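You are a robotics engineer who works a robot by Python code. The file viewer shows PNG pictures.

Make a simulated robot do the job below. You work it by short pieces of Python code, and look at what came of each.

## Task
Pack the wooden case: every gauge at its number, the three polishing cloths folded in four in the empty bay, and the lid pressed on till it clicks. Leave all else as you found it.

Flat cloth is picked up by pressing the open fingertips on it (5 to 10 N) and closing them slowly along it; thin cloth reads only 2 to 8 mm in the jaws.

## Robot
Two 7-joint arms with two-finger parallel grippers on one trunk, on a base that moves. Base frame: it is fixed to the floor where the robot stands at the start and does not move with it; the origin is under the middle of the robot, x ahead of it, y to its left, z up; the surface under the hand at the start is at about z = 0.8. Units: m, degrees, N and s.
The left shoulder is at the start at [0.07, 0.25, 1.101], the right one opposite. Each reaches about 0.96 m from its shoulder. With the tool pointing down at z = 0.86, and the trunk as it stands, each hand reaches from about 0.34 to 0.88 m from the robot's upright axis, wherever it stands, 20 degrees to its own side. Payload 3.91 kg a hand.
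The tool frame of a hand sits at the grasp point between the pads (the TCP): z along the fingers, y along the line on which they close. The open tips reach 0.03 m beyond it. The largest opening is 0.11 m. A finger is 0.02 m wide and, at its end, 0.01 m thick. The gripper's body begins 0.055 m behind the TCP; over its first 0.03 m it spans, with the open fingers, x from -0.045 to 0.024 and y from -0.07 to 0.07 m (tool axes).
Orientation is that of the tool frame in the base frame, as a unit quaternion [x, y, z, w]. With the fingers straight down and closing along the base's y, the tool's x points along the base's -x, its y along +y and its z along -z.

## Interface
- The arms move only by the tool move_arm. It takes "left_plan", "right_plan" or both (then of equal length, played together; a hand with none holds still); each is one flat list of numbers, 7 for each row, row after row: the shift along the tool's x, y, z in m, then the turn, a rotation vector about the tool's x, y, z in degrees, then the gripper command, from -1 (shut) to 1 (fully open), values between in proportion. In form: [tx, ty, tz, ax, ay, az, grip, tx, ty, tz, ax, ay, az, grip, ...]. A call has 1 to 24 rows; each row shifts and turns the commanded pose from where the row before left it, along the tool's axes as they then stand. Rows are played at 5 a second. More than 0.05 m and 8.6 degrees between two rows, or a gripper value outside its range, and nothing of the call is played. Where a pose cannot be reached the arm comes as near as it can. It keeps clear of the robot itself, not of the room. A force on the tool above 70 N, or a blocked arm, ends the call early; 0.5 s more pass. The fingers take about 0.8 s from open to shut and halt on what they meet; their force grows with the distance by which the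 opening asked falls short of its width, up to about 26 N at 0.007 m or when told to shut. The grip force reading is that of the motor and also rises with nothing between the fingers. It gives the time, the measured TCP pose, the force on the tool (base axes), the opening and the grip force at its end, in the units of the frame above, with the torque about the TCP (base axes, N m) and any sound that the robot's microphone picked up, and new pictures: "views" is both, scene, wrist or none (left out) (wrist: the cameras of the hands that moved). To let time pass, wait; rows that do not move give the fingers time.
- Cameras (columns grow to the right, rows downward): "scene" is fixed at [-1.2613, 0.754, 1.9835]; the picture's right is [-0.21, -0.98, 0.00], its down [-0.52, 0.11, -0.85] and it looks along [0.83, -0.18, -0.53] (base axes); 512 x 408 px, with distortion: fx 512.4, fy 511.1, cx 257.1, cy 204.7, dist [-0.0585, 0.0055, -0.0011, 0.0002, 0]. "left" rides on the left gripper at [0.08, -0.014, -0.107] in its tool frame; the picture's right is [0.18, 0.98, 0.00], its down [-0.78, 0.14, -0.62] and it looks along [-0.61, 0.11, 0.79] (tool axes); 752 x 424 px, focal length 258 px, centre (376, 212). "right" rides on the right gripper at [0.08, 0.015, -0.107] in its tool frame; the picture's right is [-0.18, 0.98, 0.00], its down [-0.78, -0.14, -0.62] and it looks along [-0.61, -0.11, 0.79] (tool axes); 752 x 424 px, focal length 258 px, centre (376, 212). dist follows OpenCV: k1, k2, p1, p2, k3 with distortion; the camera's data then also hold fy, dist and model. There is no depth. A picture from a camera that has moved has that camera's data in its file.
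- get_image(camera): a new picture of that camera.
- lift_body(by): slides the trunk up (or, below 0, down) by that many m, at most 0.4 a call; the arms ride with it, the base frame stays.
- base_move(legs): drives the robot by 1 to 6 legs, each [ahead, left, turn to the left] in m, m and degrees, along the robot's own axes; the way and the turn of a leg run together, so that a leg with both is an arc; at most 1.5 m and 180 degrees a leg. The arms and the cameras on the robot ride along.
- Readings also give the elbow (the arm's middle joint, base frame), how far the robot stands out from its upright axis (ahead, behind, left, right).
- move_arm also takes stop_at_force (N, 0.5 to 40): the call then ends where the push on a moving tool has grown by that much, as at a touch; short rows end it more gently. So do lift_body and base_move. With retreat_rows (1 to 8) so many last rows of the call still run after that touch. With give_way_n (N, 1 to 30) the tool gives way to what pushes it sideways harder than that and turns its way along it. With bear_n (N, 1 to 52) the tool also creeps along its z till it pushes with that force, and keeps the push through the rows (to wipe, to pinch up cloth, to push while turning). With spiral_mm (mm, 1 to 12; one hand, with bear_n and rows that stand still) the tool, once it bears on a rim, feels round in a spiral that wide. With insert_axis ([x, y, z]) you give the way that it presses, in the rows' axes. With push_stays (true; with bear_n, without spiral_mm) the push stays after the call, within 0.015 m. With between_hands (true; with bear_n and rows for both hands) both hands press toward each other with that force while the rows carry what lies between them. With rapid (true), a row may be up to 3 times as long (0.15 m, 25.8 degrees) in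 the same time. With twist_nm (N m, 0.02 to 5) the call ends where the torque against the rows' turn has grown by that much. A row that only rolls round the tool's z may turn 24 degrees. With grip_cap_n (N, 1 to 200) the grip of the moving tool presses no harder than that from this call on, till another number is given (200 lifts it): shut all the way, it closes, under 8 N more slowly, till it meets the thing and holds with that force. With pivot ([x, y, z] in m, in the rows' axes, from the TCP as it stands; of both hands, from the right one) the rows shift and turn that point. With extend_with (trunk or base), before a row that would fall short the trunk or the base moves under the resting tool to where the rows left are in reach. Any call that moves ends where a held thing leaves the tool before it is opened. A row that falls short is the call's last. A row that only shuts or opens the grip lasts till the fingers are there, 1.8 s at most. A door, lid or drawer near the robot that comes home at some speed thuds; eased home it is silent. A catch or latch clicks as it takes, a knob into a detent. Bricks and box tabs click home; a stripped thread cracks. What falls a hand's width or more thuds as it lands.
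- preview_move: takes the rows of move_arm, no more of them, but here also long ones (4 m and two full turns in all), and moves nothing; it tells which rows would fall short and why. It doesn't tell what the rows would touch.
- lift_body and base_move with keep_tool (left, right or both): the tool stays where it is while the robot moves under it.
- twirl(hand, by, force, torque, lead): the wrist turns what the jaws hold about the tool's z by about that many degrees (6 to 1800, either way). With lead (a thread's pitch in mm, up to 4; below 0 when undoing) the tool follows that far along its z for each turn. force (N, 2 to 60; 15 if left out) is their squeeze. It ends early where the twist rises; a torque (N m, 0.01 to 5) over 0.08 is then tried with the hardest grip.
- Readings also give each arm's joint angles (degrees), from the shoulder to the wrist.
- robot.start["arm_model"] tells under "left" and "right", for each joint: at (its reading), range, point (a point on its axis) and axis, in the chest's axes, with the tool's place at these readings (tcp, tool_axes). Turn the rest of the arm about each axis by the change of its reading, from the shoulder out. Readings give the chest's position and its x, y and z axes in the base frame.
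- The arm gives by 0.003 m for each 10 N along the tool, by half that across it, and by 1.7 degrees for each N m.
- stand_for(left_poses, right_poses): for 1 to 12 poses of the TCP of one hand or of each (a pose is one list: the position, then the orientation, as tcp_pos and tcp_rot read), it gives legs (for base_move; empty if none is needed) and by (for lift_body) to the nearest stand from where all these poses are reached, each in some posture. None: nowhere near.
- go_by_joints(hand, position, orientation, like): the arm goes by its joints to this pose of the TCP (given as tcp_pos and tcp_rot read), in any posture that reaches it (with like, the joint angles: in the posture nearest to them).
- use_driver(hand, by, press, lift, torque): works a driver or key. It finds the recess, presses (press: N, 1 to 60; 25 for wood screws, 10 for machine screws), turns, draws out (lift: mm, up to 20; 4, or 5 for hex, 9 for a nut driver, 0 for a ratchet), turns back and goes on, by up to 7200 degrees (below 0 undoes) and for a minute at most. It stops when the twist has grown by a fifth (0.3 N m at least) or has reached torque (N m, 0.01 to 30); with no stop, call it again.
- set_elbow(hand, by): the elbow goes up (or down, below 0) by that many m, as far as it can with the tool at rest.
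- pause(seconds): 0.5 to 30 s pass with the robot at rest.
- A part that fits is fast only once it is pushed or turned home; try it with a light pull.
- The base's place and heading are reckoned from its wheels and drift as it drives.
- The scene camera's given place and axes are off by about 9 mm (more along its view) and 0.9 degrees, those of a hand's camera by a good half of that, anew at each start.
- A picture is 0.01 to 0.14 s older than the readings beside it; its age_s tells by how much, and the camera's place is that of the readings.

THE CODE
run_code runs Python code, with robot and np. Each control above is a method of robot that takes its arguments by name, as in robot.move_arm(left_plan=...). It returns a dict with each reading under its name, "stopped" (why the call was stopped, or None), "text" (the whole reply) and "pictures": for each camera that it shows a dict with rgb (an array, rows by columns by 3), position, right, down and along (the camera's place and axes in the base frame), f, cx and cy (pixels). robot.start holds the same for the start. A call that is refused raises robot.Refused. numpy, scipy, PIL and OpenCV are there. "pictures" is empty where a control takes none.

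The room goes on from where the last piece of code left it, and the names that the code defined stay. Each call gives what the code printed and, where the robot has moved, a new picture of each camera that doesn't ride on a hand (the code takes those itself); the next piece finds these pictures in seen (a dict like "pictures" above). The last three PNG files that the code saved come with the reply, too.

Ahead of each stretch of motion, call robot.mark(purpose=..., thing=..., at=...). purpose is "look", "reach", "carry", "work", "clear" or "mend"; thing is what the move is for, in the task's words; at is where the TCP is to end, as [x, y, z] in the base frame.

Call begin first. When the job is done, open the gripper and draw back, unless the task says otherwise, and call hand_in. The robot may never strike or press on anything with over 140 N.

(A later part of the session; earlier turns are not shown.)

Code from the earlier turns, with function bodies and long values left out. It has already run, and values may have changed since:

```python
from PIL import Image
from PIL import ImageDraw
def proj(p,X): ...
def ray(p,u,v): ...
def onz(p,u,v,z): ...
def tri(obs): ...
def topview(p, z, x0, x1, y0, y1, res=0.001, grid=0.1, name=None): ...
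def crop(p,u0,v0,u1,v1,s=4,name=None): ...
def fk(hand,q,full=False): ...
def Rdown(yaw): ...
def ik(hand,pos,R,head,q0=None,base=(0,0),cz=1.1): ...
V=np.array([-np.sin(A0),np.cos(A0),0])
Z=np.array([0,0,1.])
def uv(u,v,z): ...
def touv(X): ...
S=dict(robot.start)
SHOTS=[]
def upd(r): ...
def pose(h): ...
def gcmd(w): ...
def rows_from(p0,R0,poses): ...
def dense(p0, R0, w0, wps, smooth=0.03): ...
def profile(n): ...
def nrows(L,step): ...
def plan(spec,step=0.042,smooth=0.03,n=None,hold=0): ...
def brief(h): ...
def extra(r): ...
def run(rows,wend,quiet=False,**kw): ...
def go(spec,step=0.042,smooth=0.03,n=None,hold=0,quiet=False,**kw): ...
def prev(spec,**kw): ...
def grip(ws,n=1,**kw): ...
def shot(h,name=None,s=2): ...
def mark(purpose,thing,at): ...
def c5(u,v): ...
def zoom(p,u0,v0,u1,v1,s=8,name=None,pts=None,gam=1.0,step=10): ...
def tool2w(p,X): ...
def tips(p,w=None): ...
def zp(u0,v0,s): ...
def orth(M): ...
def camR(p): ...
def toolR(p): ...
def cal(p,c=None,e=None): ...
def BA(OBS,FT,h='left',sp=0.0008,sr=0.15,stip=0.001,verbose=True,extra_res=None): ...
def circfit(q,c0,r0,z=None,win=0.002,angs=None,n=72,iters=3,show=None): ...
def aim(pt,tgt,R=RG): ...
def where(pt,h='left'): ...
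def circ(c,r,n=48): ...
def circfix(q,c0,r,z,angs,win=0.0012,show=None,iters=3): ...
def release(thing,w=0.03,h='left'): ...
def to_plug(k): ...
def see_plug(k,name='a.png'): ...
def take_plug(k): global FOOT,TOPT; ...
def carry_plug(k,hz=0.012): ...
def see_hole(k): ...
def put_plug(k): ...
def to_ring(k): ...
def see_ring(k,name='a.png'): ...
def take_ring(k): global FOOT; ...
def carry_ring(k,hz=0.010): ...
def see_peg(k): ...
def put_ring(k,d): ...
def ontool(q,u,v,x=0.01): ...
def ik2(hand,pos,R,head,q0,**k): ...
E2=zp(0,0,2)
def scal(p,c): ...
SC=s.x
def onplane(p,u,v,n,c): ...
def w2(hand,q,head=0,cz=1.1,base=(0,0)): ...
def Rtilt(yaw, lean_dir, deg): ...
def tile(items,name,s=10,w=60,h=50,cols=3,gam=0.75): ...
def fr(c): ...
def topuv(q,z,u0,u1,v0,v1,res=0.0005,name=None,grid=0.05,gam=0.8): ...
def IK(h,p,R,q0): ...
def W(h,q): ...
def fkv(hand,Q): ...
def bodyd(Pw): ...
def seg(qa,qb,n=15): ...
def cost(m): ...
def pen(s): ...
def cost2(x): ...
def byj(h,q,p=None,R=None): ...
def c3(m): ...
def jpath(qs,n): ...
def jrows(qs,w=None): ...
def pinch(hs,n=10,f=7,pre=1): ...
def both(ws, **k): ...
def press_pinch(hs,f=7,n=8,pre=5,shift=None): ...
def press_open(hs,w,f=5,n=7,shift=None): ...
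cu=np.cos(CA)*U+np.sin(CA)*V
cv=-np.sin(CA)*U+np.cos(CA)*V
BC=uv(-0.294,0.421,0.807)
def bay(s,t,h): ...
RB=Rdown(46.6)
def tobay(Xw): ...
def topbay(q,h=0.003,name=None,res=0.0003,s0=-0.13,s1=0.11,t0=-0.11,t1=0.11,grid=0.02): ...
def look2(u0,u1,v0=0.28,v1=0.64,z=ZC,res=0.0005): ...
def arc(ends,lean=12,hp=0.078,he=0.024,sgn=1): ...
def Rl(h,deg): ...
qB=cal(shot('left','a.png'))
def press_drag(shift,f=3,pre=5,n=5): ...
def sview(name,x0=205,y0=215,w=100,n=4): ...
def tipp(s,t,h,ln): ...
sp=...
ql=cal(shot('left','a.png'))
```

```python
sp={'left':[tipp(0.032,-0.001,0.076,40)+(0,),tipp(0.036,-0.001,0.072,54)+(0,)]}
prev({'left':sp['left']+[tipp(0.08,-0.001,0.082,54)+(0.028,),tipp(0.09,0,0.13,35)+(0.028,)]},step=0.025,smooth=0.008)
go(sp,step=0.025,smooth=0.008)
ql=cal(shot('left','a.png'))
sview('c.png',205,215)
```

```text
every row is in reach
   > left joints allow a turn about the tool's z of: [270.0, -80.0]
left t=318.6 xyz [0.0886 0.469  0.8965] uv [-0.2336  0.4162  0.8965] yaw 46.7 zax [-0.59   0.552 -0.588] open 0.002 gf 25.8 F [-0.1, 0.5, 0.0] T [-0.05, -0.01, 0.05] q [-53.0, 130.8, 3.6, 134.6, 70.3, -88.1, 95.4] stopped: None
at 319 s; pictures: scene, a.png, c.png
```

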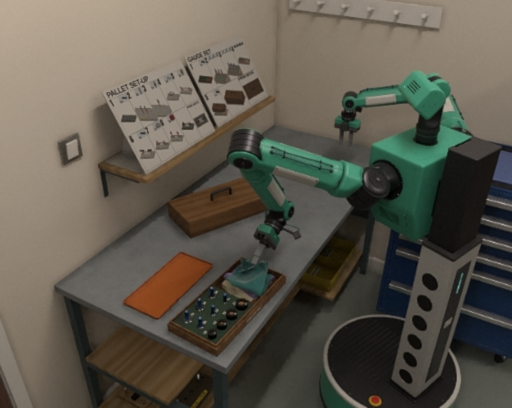

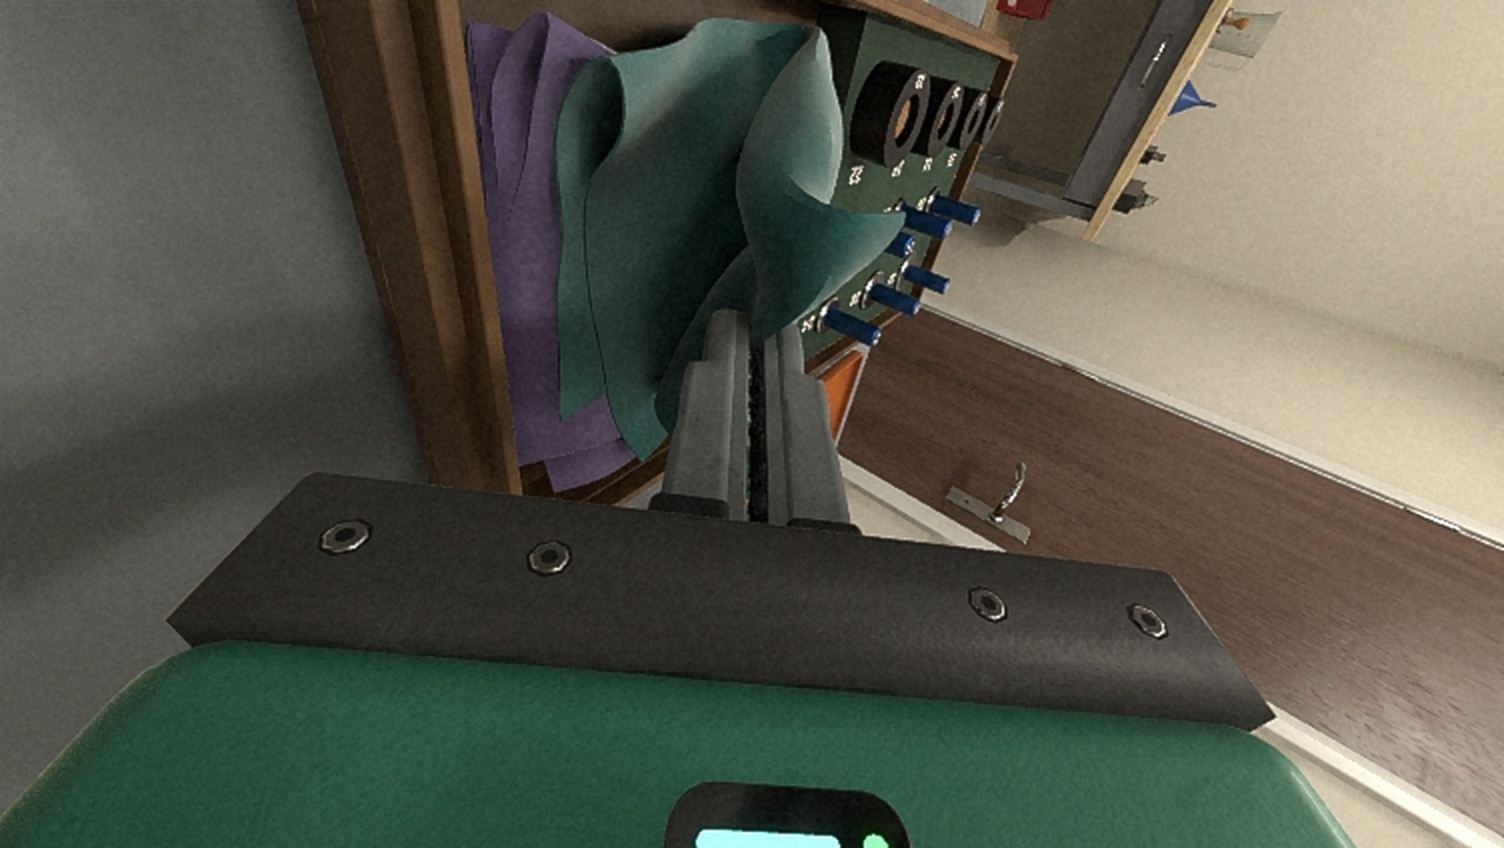

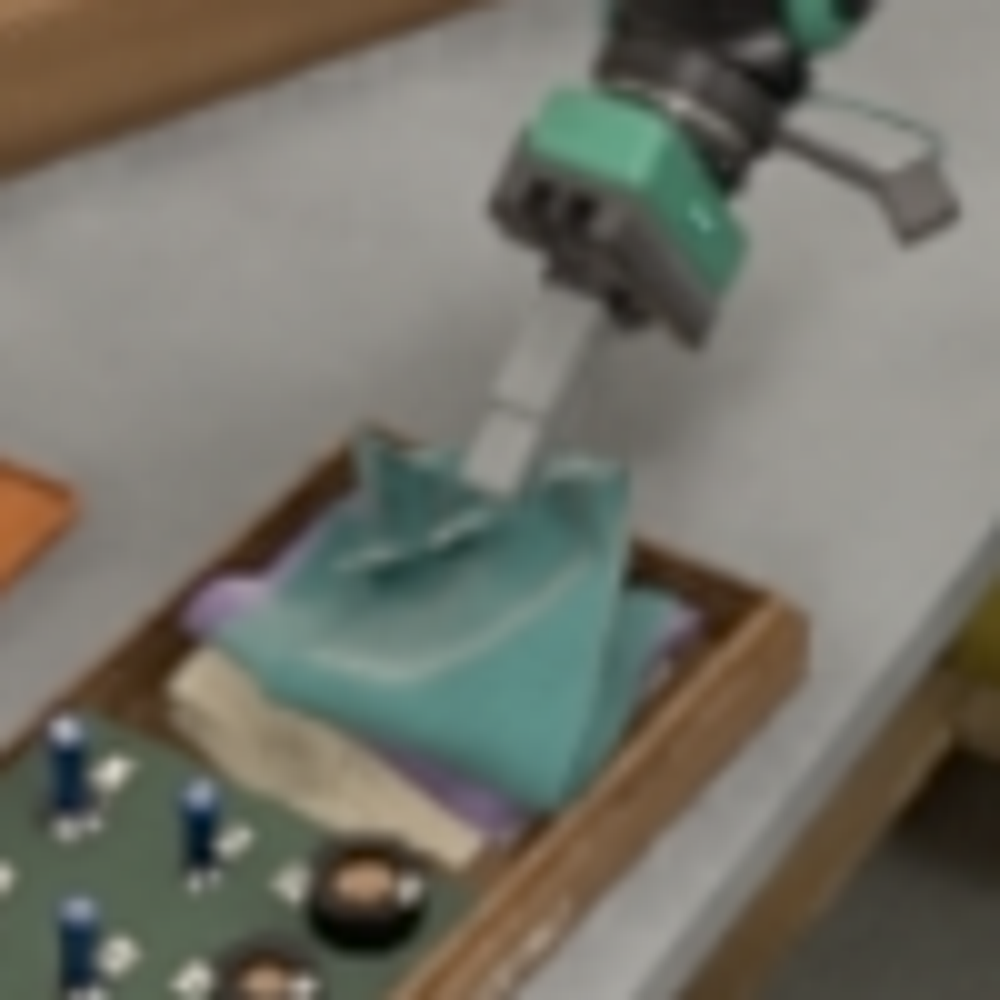

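```python
print(touv(np.array(S['left_elbow'])))
mark('clear','green polishing cloth',tipp(0.10,0,0.14,20)[0])
go({'left':[tipp(0.039,-0.001,0.073,54)+(0.026,)]},n=3,quiet=True)
go({'left':[tipp(0.06,-0.001,0.075,54)+(0.026,),tipp(0.082,-0.001,0.084,54)+(0.026,)]},step=0.012,smooth=0.008,quiet=True)
print(touv(np.array(S['left_elbow'])),S['left_joint angles'])
ql=cal(shot('left','a.png'))
sview('c.png',205,215)
```

```text
[-0.2831  0.4307  1.32  ]
[-0.249   0.4492  1.322 ] [-56.3, 135.6, 12.2, 135.3, 77.8, -90.2, 98.3]
at 321 s; pictures: scene, a.png, c.png
```

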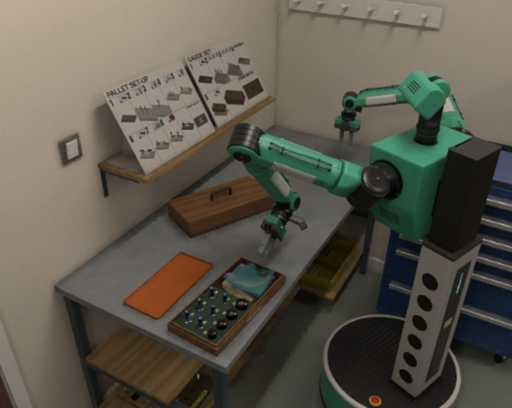

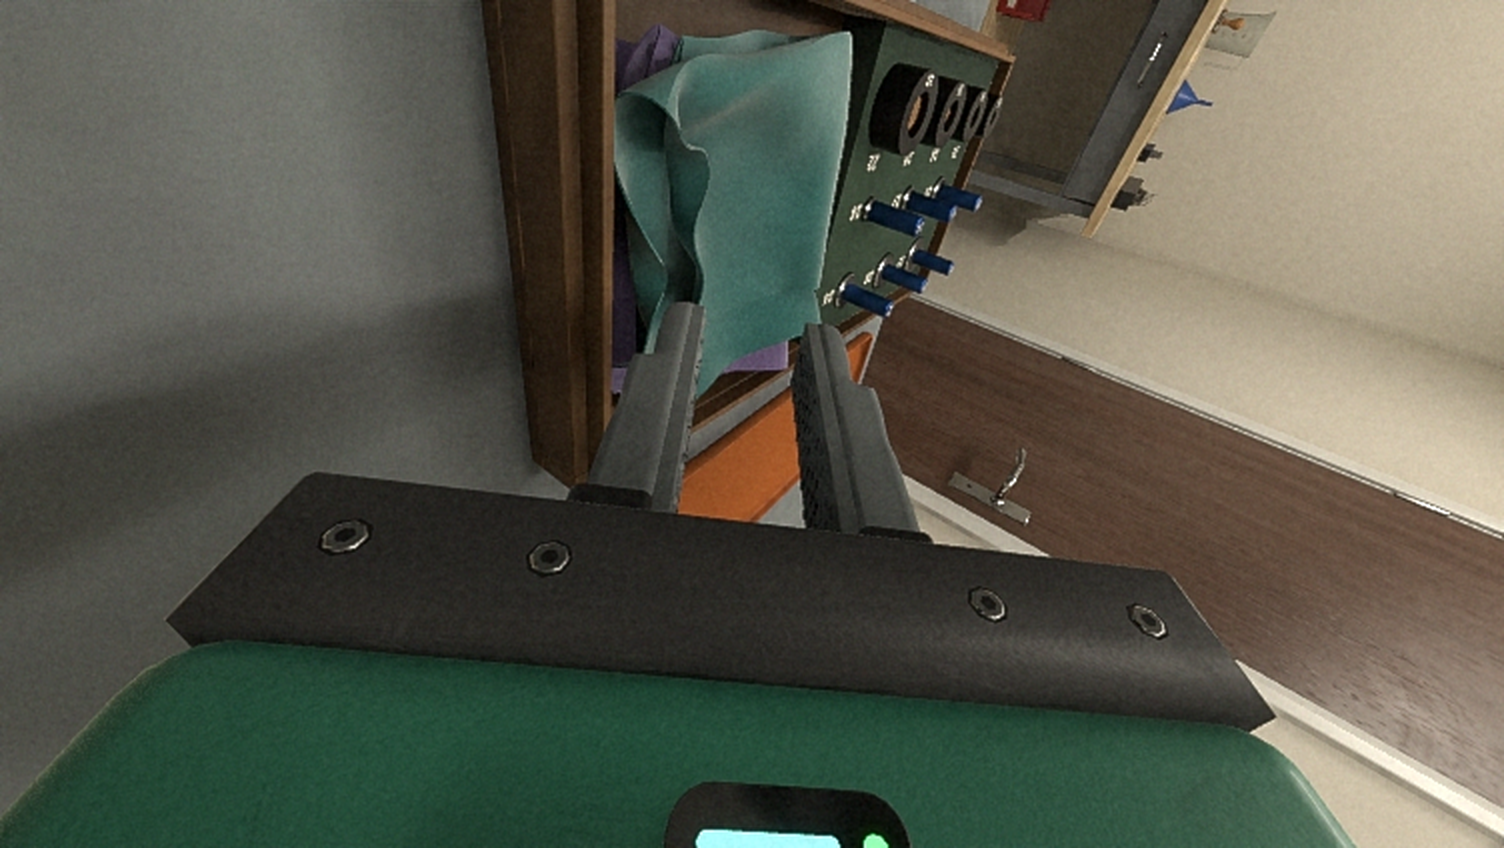

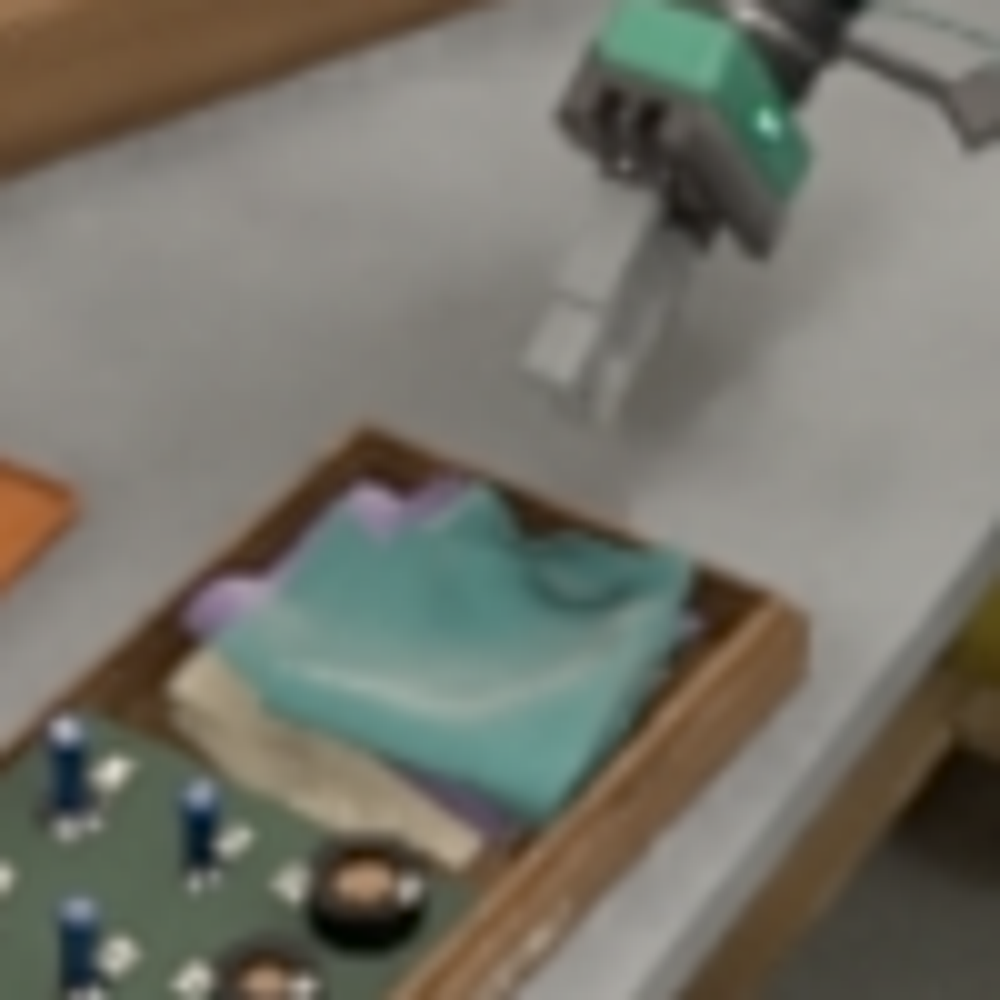

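```python
qC=ql
sp={'left':[tipp(0.075,0.0,0.12,35)+(0.035,),tipp(0.05,0.015,0.17,0)+(0.05,)]}
prev(sp,smooth=0.02)
go(sp,smooth=0.02)
print(touv(np.array(S['left_elbow'])))
ql=cal(shot('left','a.png'));qD=ql
topbay(ql,0.045,'b.png',res=0.00025,s0=-0.13,s1=0.12)
sview('c.png',205,215)
```

```text
every row is in reach
   > left joints allow a turn about the tool's z of: [210.0, -160.0]
left t=323.3 xyz [0.0912 0.4884 1.0072] uv [-0.2441  0.4328  1.0072] yaw 46.5 zax [ 0.007  0.005 -1.   ] open 0.0502 gf 0.0 F [-0.4, 0.1, 0.1] T [-0.03, -0.05, -0.01] q [25.6, 125.3, -45.2, 131.5, 106.3, -58.7, 33.8] stopped: None
[-0.4245  0.1607  1.382 ]
at 323 s; pictures: scene, a.png, b.png, c.png
```

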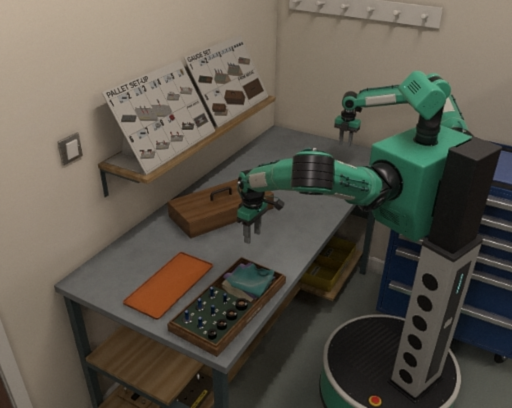

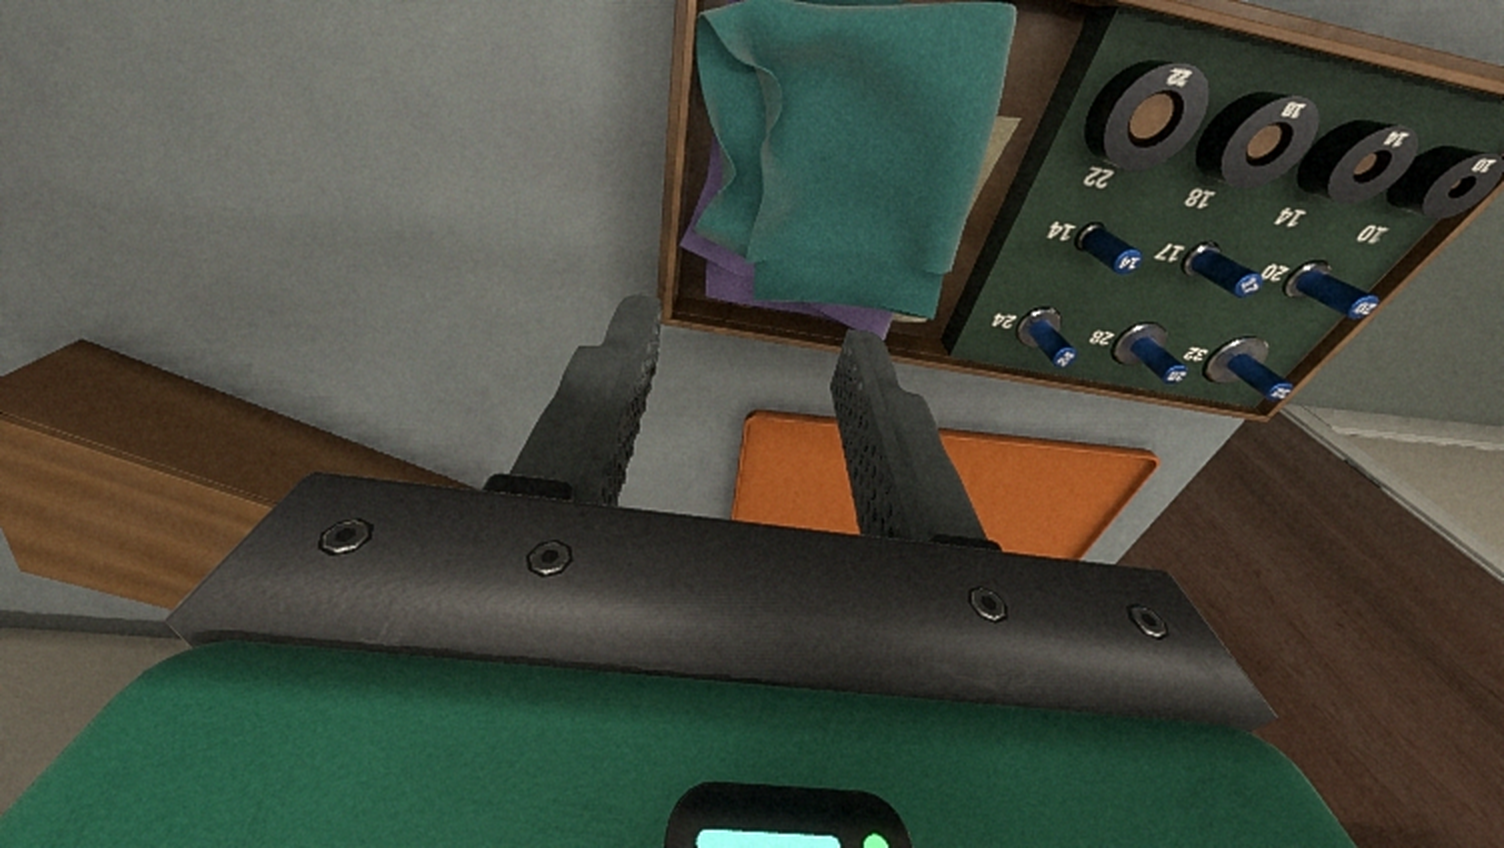

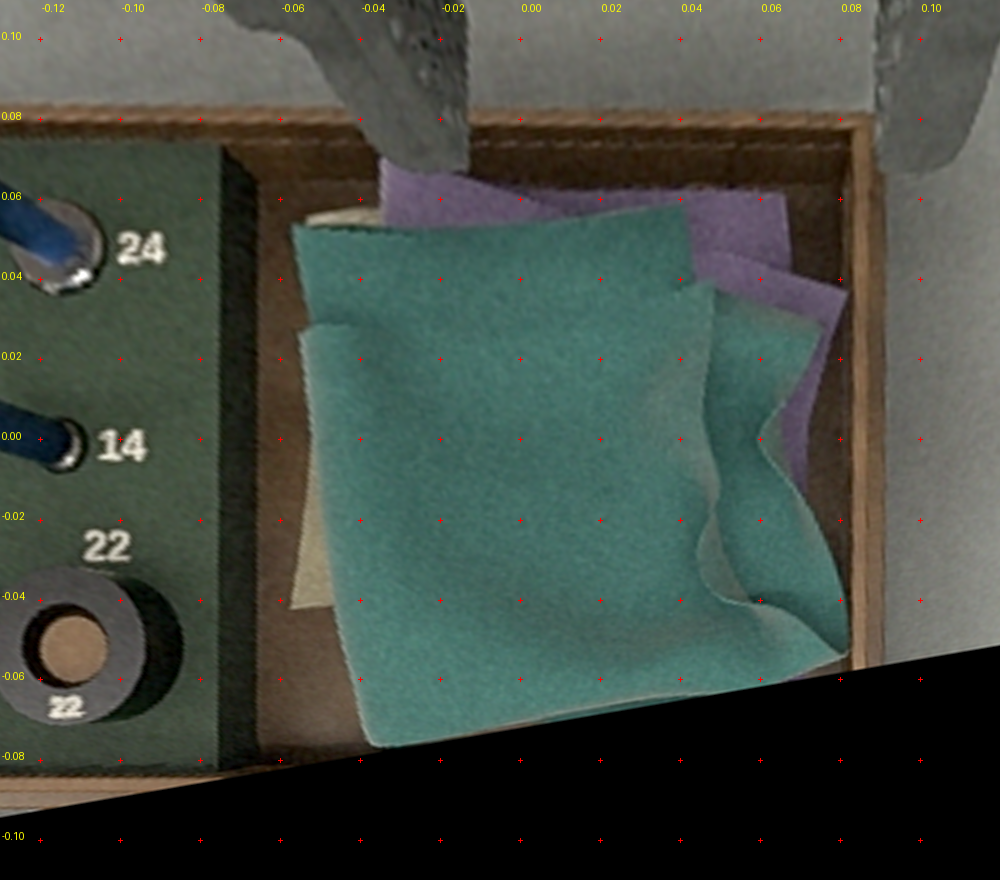

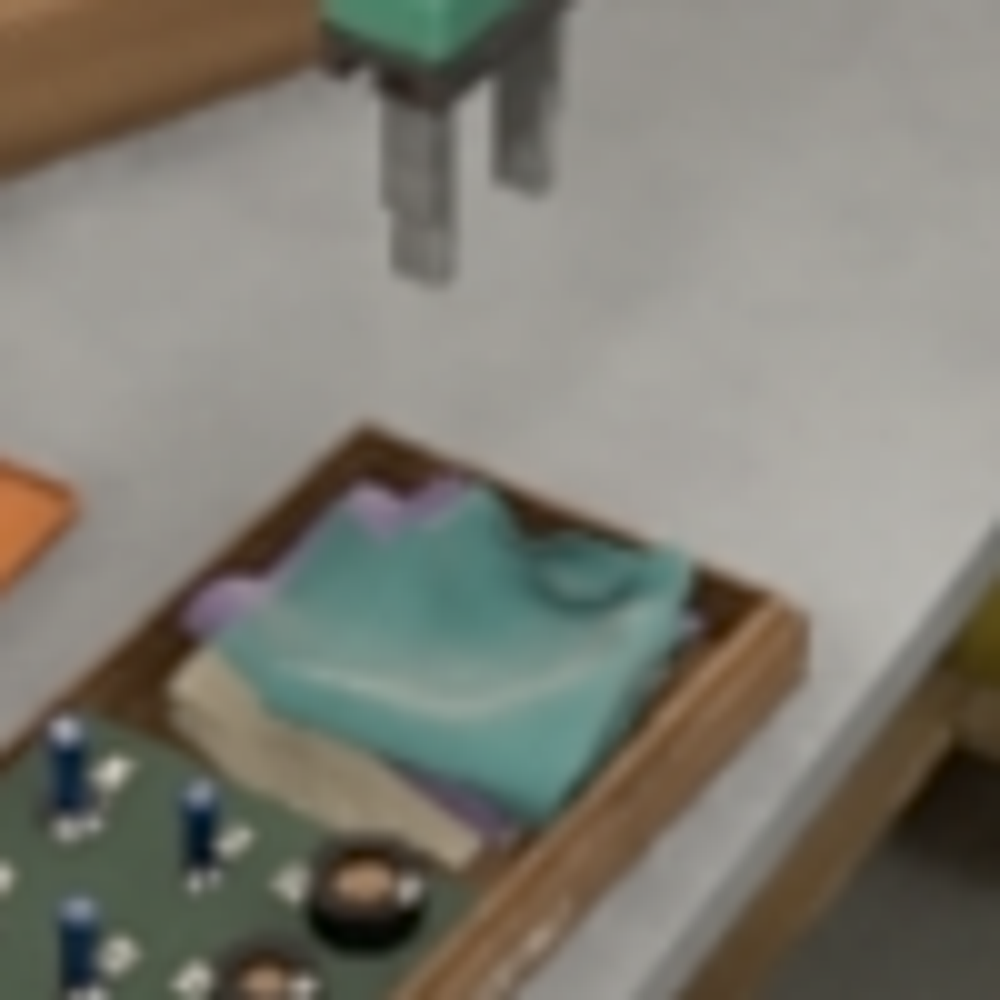

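```python
for nm,a_,b_ in [('near-right spine end',(618,97),(700,15)),('near-left loop',(850,33),(1013,5)),('top edge bump',(707,155),(778,80))]:
    X,er=tri([(qC,*E2(*a_)),(qD,*E2(*b_))]);print(nm,tobay(X).round(4),np.round(er,4))
for nm,px,h_ in [('lip outer far-right',(662,323),0.03),('lip inner far-right',(672,315),0.03),('lip outer far-left',(1270,418),0.03)]:
    print(nm,tobay(onz(qD,*E2(*px),0.807+h_)).round(4))
print(BC,touv(BC),cu,cv)
acc=np.mean([shot('scene')['rgb'].astype(float) for i in range(8)],0)
sq=scal(shot('scene'),SC);sq=dict(sq);sq['rgb']=np.clip(acc*1.3,0,255).astype(np.uint8)
zoom(sq,155,160,290,245,9,'a.png',gam=0.8)
zoom(sq,90,30,290,190,6,'b.png',gam=1.0)
```

```text
near-right spine end [ 0.0828 -0.0519  0.0297] [0.0011 0.0011]
near-left loop [-0.0424 -0.0767  0.0278] [0.001 0.001]
top edge bump [ 0.047  -0.0364  0.0327] [0.0006 0.0006]
lip outer far-right [0.0894 0.0894 0.03  ]
lip inner far-right [0.0841 0.0833 0.03  ]
lip outer far-left [-0.3098  0.0903  0.03  ]
[0.0454 0.5115 0.807 ] [-0.294  0.421  0.807] [ 0.7266 -0.6871  0.    ] [0.6871 0.7266 0.    ]
at 323 s; pictures: a.png, b.png
```

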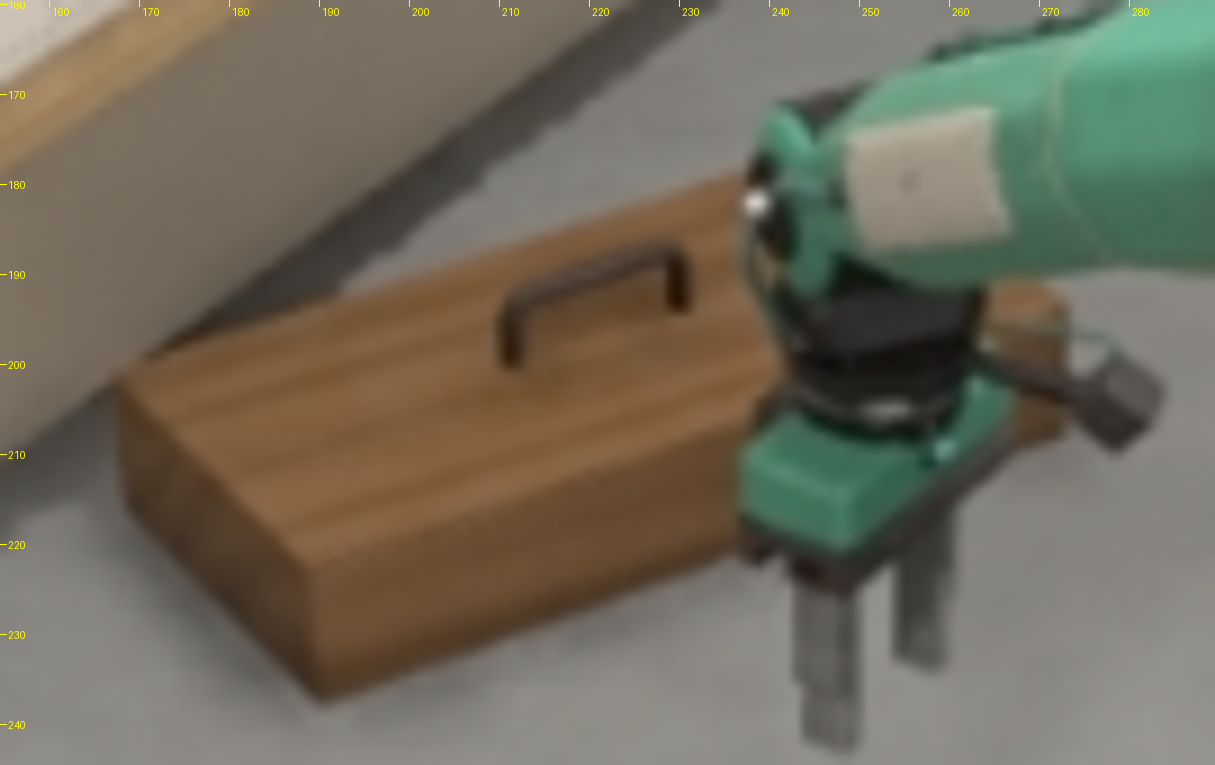

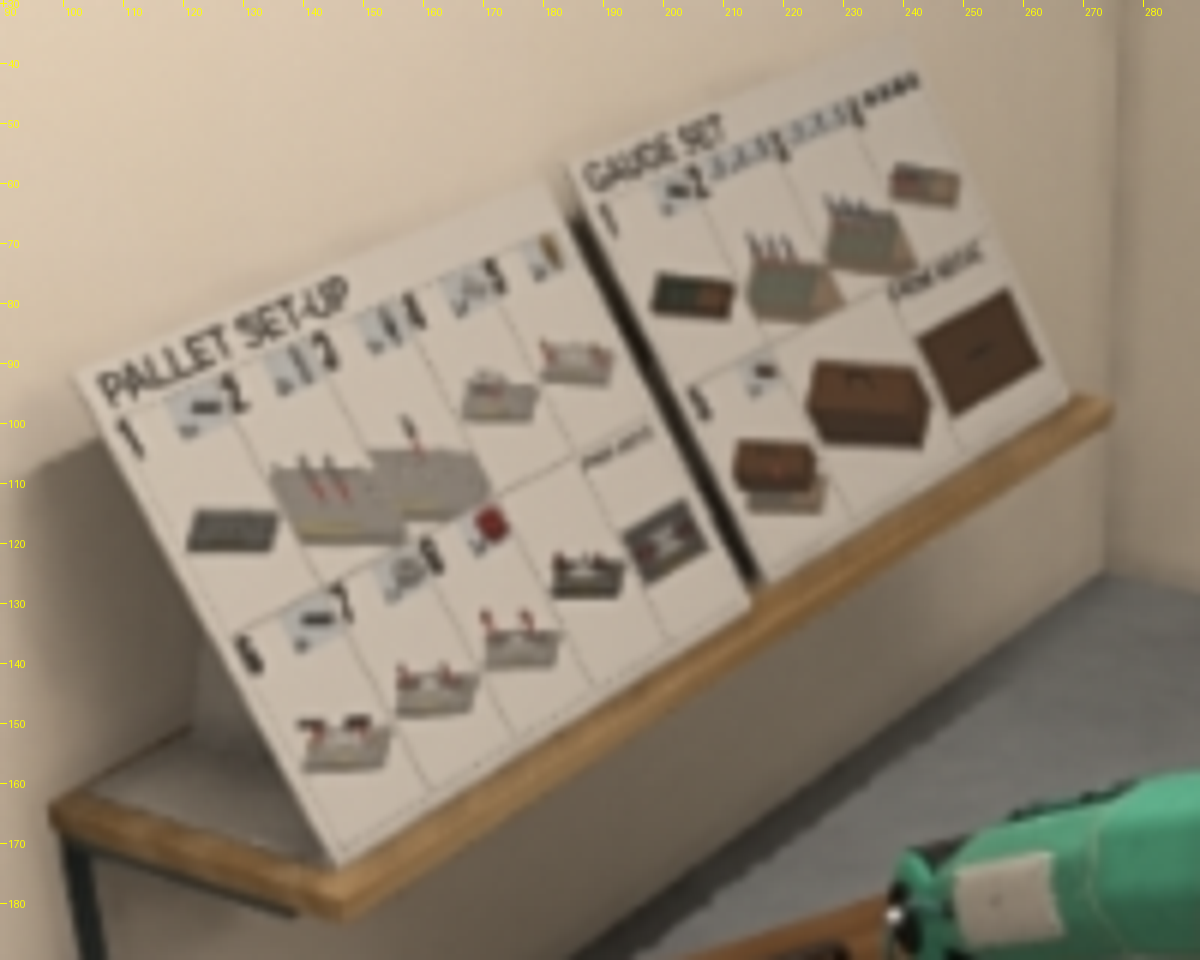

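```python
print('shelf back-left',touv(onplane(sq,98.5,163.5,V,0.97)).round(3))
zs=onplane(sq,98.5,163.5,V,0.97)[2]
print('front-left',touv(onz(sq,146,176.5,zs)).round(3),'front-right',touv(onz(sq,274,95.5,zs)).round(3))
lu=np.array([np.cos(np.radians(-66.8)),np.sin(np.radians(-66.8)),0]);lv=np.cross(Z,lu)
HB=uv(0.068,0.760,0.895)
for yaw in [113.2,-66.8]:
    RG=Rtilt(yaw,-lv,26);q=np.array(S['left_joint angles'])
    for P,R in [(uv(-0.1,0.56,1.02),Rtilt(80 if yaw>0 else -10,-lv,13)),(HB-0.135*RG[:,2],RG),(HB-0.016*RG[:,2],RG),(uv(-0.2,0.5,1.0),Rtilt(yaw+15,-cv,26)),(bay(-0.1055,0,0.11),Rtilt(yaw+23.4,-cv,26)),(bay(-0.1055,0,0.09),Rdown(yaw+23.4))]:
        q,er=IK('left',P,R,q);pts=W('left',q)[2]
        print(yaw,np.round(q),round(er,2),'elbow',touv(pts[3]).round(2),'wrist',touv(pts[5]).round(3))
```

```text
shelf back-left [-0.351  0.97   1.158]
front-left [-0.34   0.773  1.158] front-right [0.532 0.759 1.158]
113.2 [-18. 138.  -8. 122. 118. -33.  78.] 0.0 elbow [-0.29  0.31  1.46] wrist [-0.119  0.522  1.205]
113.2 [-43. 147.  15. 100. 115. -26. 123.] 0.0 elbow [-0.19  0.42  1.42] wrist [0.004 0.633 1.187]
113.2 [-62. 147.  24.  87. 104. -24. 128.] 0.0 elbow [-0.17  0.48  1.32] wrist [0.027 0.679 1.08 ]
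113.2 [  0. 136. -35. 136.  67. -22. 158.] 0.01 elbow [-0.34  0.23  1.46] wrist [-0.205  0.417  1.171]
113.2 [  7. 136. -75. 123.  59.   6. 150.] 0.0 elbow [-0.36  0.19  1.45] wrist [-0.404  0.344  1.118]
113.2 [-39. 147. -62. 115.  54.  28. 172.] 19.88 elbow [-0.22  0.39  1.43] wrist [-0.406  0.412  1.106]
-66.8 [ 50.  81. -42. 122.  82. -89.  -1.] 0.0 elbow [-0.42  0.32  1.14] wrist [-0.119  0.522  1.205]
-66.8 [ 65.  55. -55. 100.  64. -84. -58.] 0.0 elbow [-0.3   0.44  1.09] wrist [0.004 0.633 1.187]
-66.8 [ 60.  48. -59.  87.  58. -73. -62.] 0.0 elbow [-0.26  0.45  1.05] wrist [0.027 0.679 1.08 ]
-66.8 [ 63. 108. -70. 136.  71. -64. -45.] 0.0 elbow [-0.47  0.17  1.23] wrist [-0.205  0.417  1.171]
-66.8 [ 70. 132. -94. 123.  85. -42. -77.] 0.0 elbow [-0.46  0.01  1.26] wrist [-0.404  0.344  1.118]
-66.8 [ 64. 120. -86. 114.  94. -67. -78.] 0.0 elbow [-0.47  0.09  1.26] wrist [-0.399  0.427  1.117]
at 323 s; pictures: none, as the robot has not moved
```

```python
RG=Rtilt(-66.8,-lv,26)
PG0=uv(0.03,0.685,1.005)
sp={'left':[(uv(-0.12,0.55,1.015),Rtilt(-10,-lv,13),0.045),(PG0,RG,0.034)]}
prev(sp)
mark('reach','lid',HB-0.016*RG[:,2])
go(sp)
print(touv(np.array(S['left_elbow'])))
qE=cal(shot('left','a.png'))
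```

```text
every row is in reach
   > left joints allow a turn about the tool's z of: [120.0, -220.0]
left t=327.8 xyz [0.4627 0.5055 1.0037] uv [0.0295 0.6847 1.0037] yaw -66.5 zax [ 0.401  0.17  -0.9  ] open 0.0352 gf 0.0 F [0.1, 0.4, -0.2] T [-0.05, -0.01, -0.02] q [-47.4, 131.3, 30.6, 105.7, 91.3, -40.4, -44.7] stopped: None
[-0.2786  0.419   1.349 ]
at 328 s; pictures: scene, a.png
```

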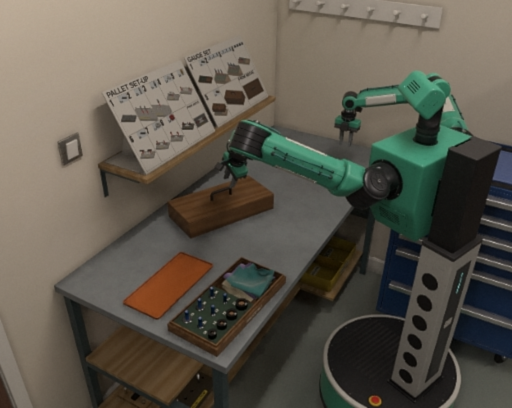

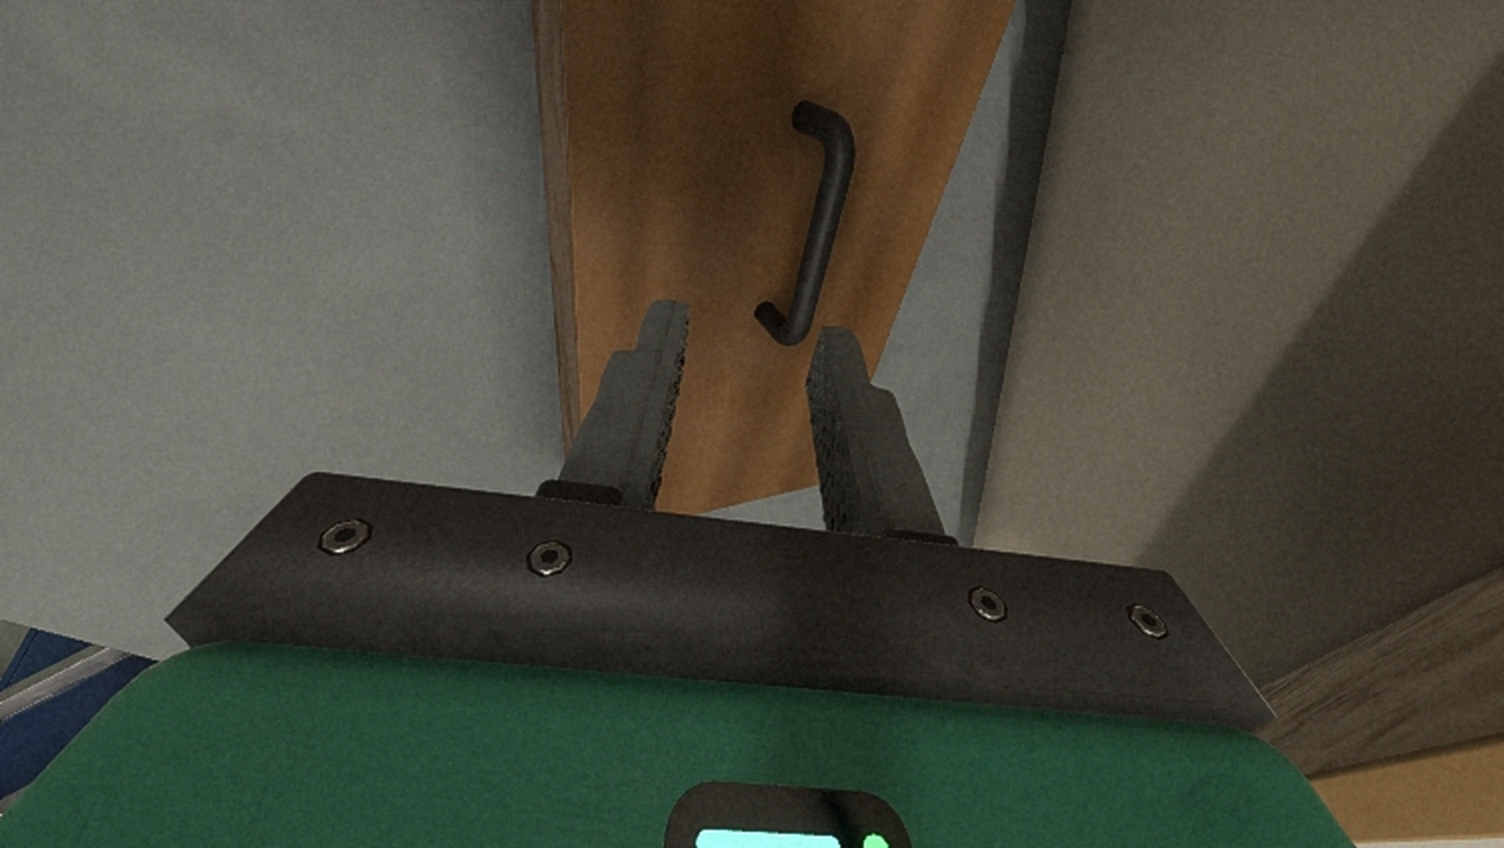

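```python
def avgshot(h,n=4):
    ps_=[shot(h) for i in range(n)];p=dict(ps_[-1]);p['rgb']=np.mean([x['rgb'].astype(float) for x in ps_],0).astype(np.uint8);return cal(p) if h!='scene' else scal(p,SC)
qE=avgshot('left')
def tol(X): d=X-HB;return np.array([d@lu,d@lv,X[2]])
for nm,pts,z in [('near top',[(566,0),(572,200),(581,400)],0.87),('near bot',[(531,0),(548,230),(563,450)],0.8),('far top',[(1018,0),(945,190),(870,380)],0.87),('right end',[(705,513),(815,484)],0.87),('feet',[(803,117),(763,311)],0.87)]:
    print(nm,[tol(onz(qE,*E2(*p),z)).round(4) for p in pts])
print([(p['id'],touv(p['tp']).round(3).tolist()) for p in SHOTS if p['cam']=='left' and p['id']>=qB['id']][::1][:80])
zoom(qE,360,30,450,190,7,'a.png',gam=0.6)
```

```text
near top [array([-0.0663, -0.0994,  0.87  ]), array([-0.0049, -0.0998,  0.87  ]), array([ 0.0927, -0.099 ,  0.87  ])]
near bot [array([-0.062 , -0.1007,  0.8   ]), array([ 0.0325, -0.1   ,  0.8   ]), array([ 0.1878, -0.0997,  0.8   ])]
far top [array([-0.0994,  0.0946,  0.87  ]), array([-0.0189,  0.0945,  0.87  ]), array([0.1052, 0.0926, 0.87  ])]
right end [array([ 0.2056, -0.0166,  0.87  ]), array([0.2022, 0.0763, 0.87  ])]
feet [array([-0.0434, -0.0034,  0.87  ]), array([ 0.048 , -0.0033,  0.87  ])]
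[(125, [-0.167, 0.443, 0.987]), (126, [0.407, 0.356, 0.9]), (128, [0.41, 0.368, 0.831]), (130, [0.417, 0.566, 0.853]), (132, [0.411, 0.524, 0.878]), (134, [0.448, 0.594, 0.873]), (136, [0.411, 0.527, 0.876]), (138, [0.432, 0.523, 0.831]), (139, [-0.158, 0.413, 0.958]), (141, [-0.158, 0.413, 0.958]), (142, [-0.158, 0.413, 0.958]), (143, [-0.158, 0.413, 0.958]), (144, [-0.158, 0.413, 0.958]), (145, [-0.158, 0.413, 0.958]), (146, [-0.158, 0.413, 0.958]), (156, [-0.313, 0.441, 1.036]), (161, [-0.257, 0.433, 1.075]), (166, [-0.309, 0.462, 1.035]), (171, [-0.388, 0.441, 0.975]), (176, [-0.381, 0.43, 0.937]), (181, [-0.257, 0.418, 0.914]), (186, [-0.234, 0.416, 0.896]), (191, [-0.188, 0.414, 0.909]), (196, [-0.244, 0.433, 1.007]), (210, [0.03, 0.685, 1.004]), (211, [0.03, 0.685, 1.004]), (212, [0.03, 0.685, 1.004]), (213, [0.03, 0.685, 1.004]), (214, [0.03, 0.685, 1.004])]
at 328 s; pictures: a.png
```

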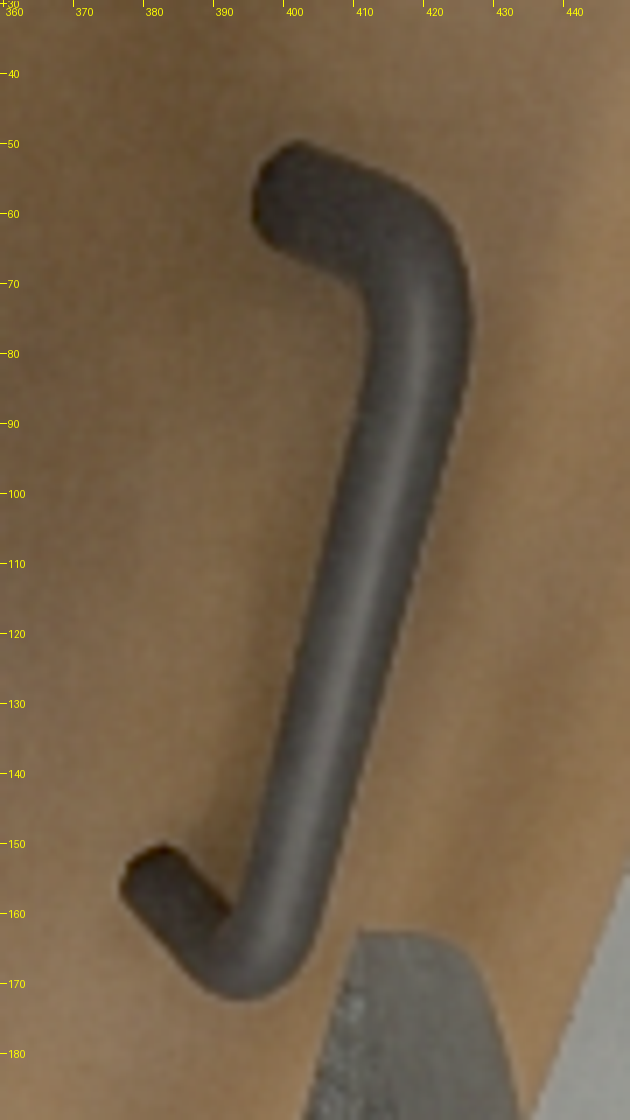

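```python
from scipy.optimize import least_squares
from scipy.ndimage import map_coordinates
for px in [(419.5,80),(411,110),(402,145)]:
    print('bar',tol(onplane(qE,*px,lv,HB@lv-0.0033)).round(4))
print('bar dia',np.linalg.norm(onplane(qE,404,110,qE['along'],onplane(qE,411,110,lv,HB@lv-0.0033)@qE['along'])-onplane(qE,418,113,qE['along'],onplane(qE,411,110,lv,HB@lv-0.0033)@qE['along'])))
def boxpts(c,yaw,L,Wd,z0,z1):
    a_=np.array([np.cos(yaw),np.sin(yaw),0]);b_=np.cross(Z,a_)
    return {(i,j,k):np.array([c[0],c[1],0])+i*L/2*a_+j*Wd/2*b_+(z1 if k else z0)*Z for i in(-1,1) for j in(-1,1) for k in(0,1)}
def drawbox(q,P,name=None,s=2,col=(255,0,0),im=None):
    im=im or Image.fromarray((255*(q['rgb']/255.)**0.7).astype(np.uint8)).resize((q['rgb'].shape[1]*s,q['rgb'].shape[0]*s),Image.LANCZOS);d=ImageDraw.Draw(im)
    for k1 in P:
        for k2 in P:
            if k1<k2 and sum(x!=y for x,y in zip(k1,k2))==1:
                X=P[k1]+np.linspace(0,1,25)[:,None]*(P[k2]-P[k1]);ok=(X-q['position'])@q['along']>0.03
                for u_,v_ in proj(q,X[ok]): x,y=(u_+.5)*s,(v_+.5)*s;d.ellipse([x-1,y-1,x+1,y+1],fill=col)
    if name: im.save(name)
    return im
LC=HB+0.002*lu-0.003*lv
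P=boxpts(LC,np.radians(-66.9),0.402,0.193,0.80,0.87)
drawbox(cal(SHOTS[161]),P,'a.png');drawbox(cal(SHOTS[134]),P,'b.png');drawbox(cal(SHOTS[166]),P,'c.png')
```

```text
bar [-0.0347 -0.0033  0.9036]
bar [-0.011  -0.0033  0.9025]
bar [ 0.021  -0.0033  0.9024]
bar dia 0.01216794159665512
at 328 s; pictures: a.png, b.png, c.png
```

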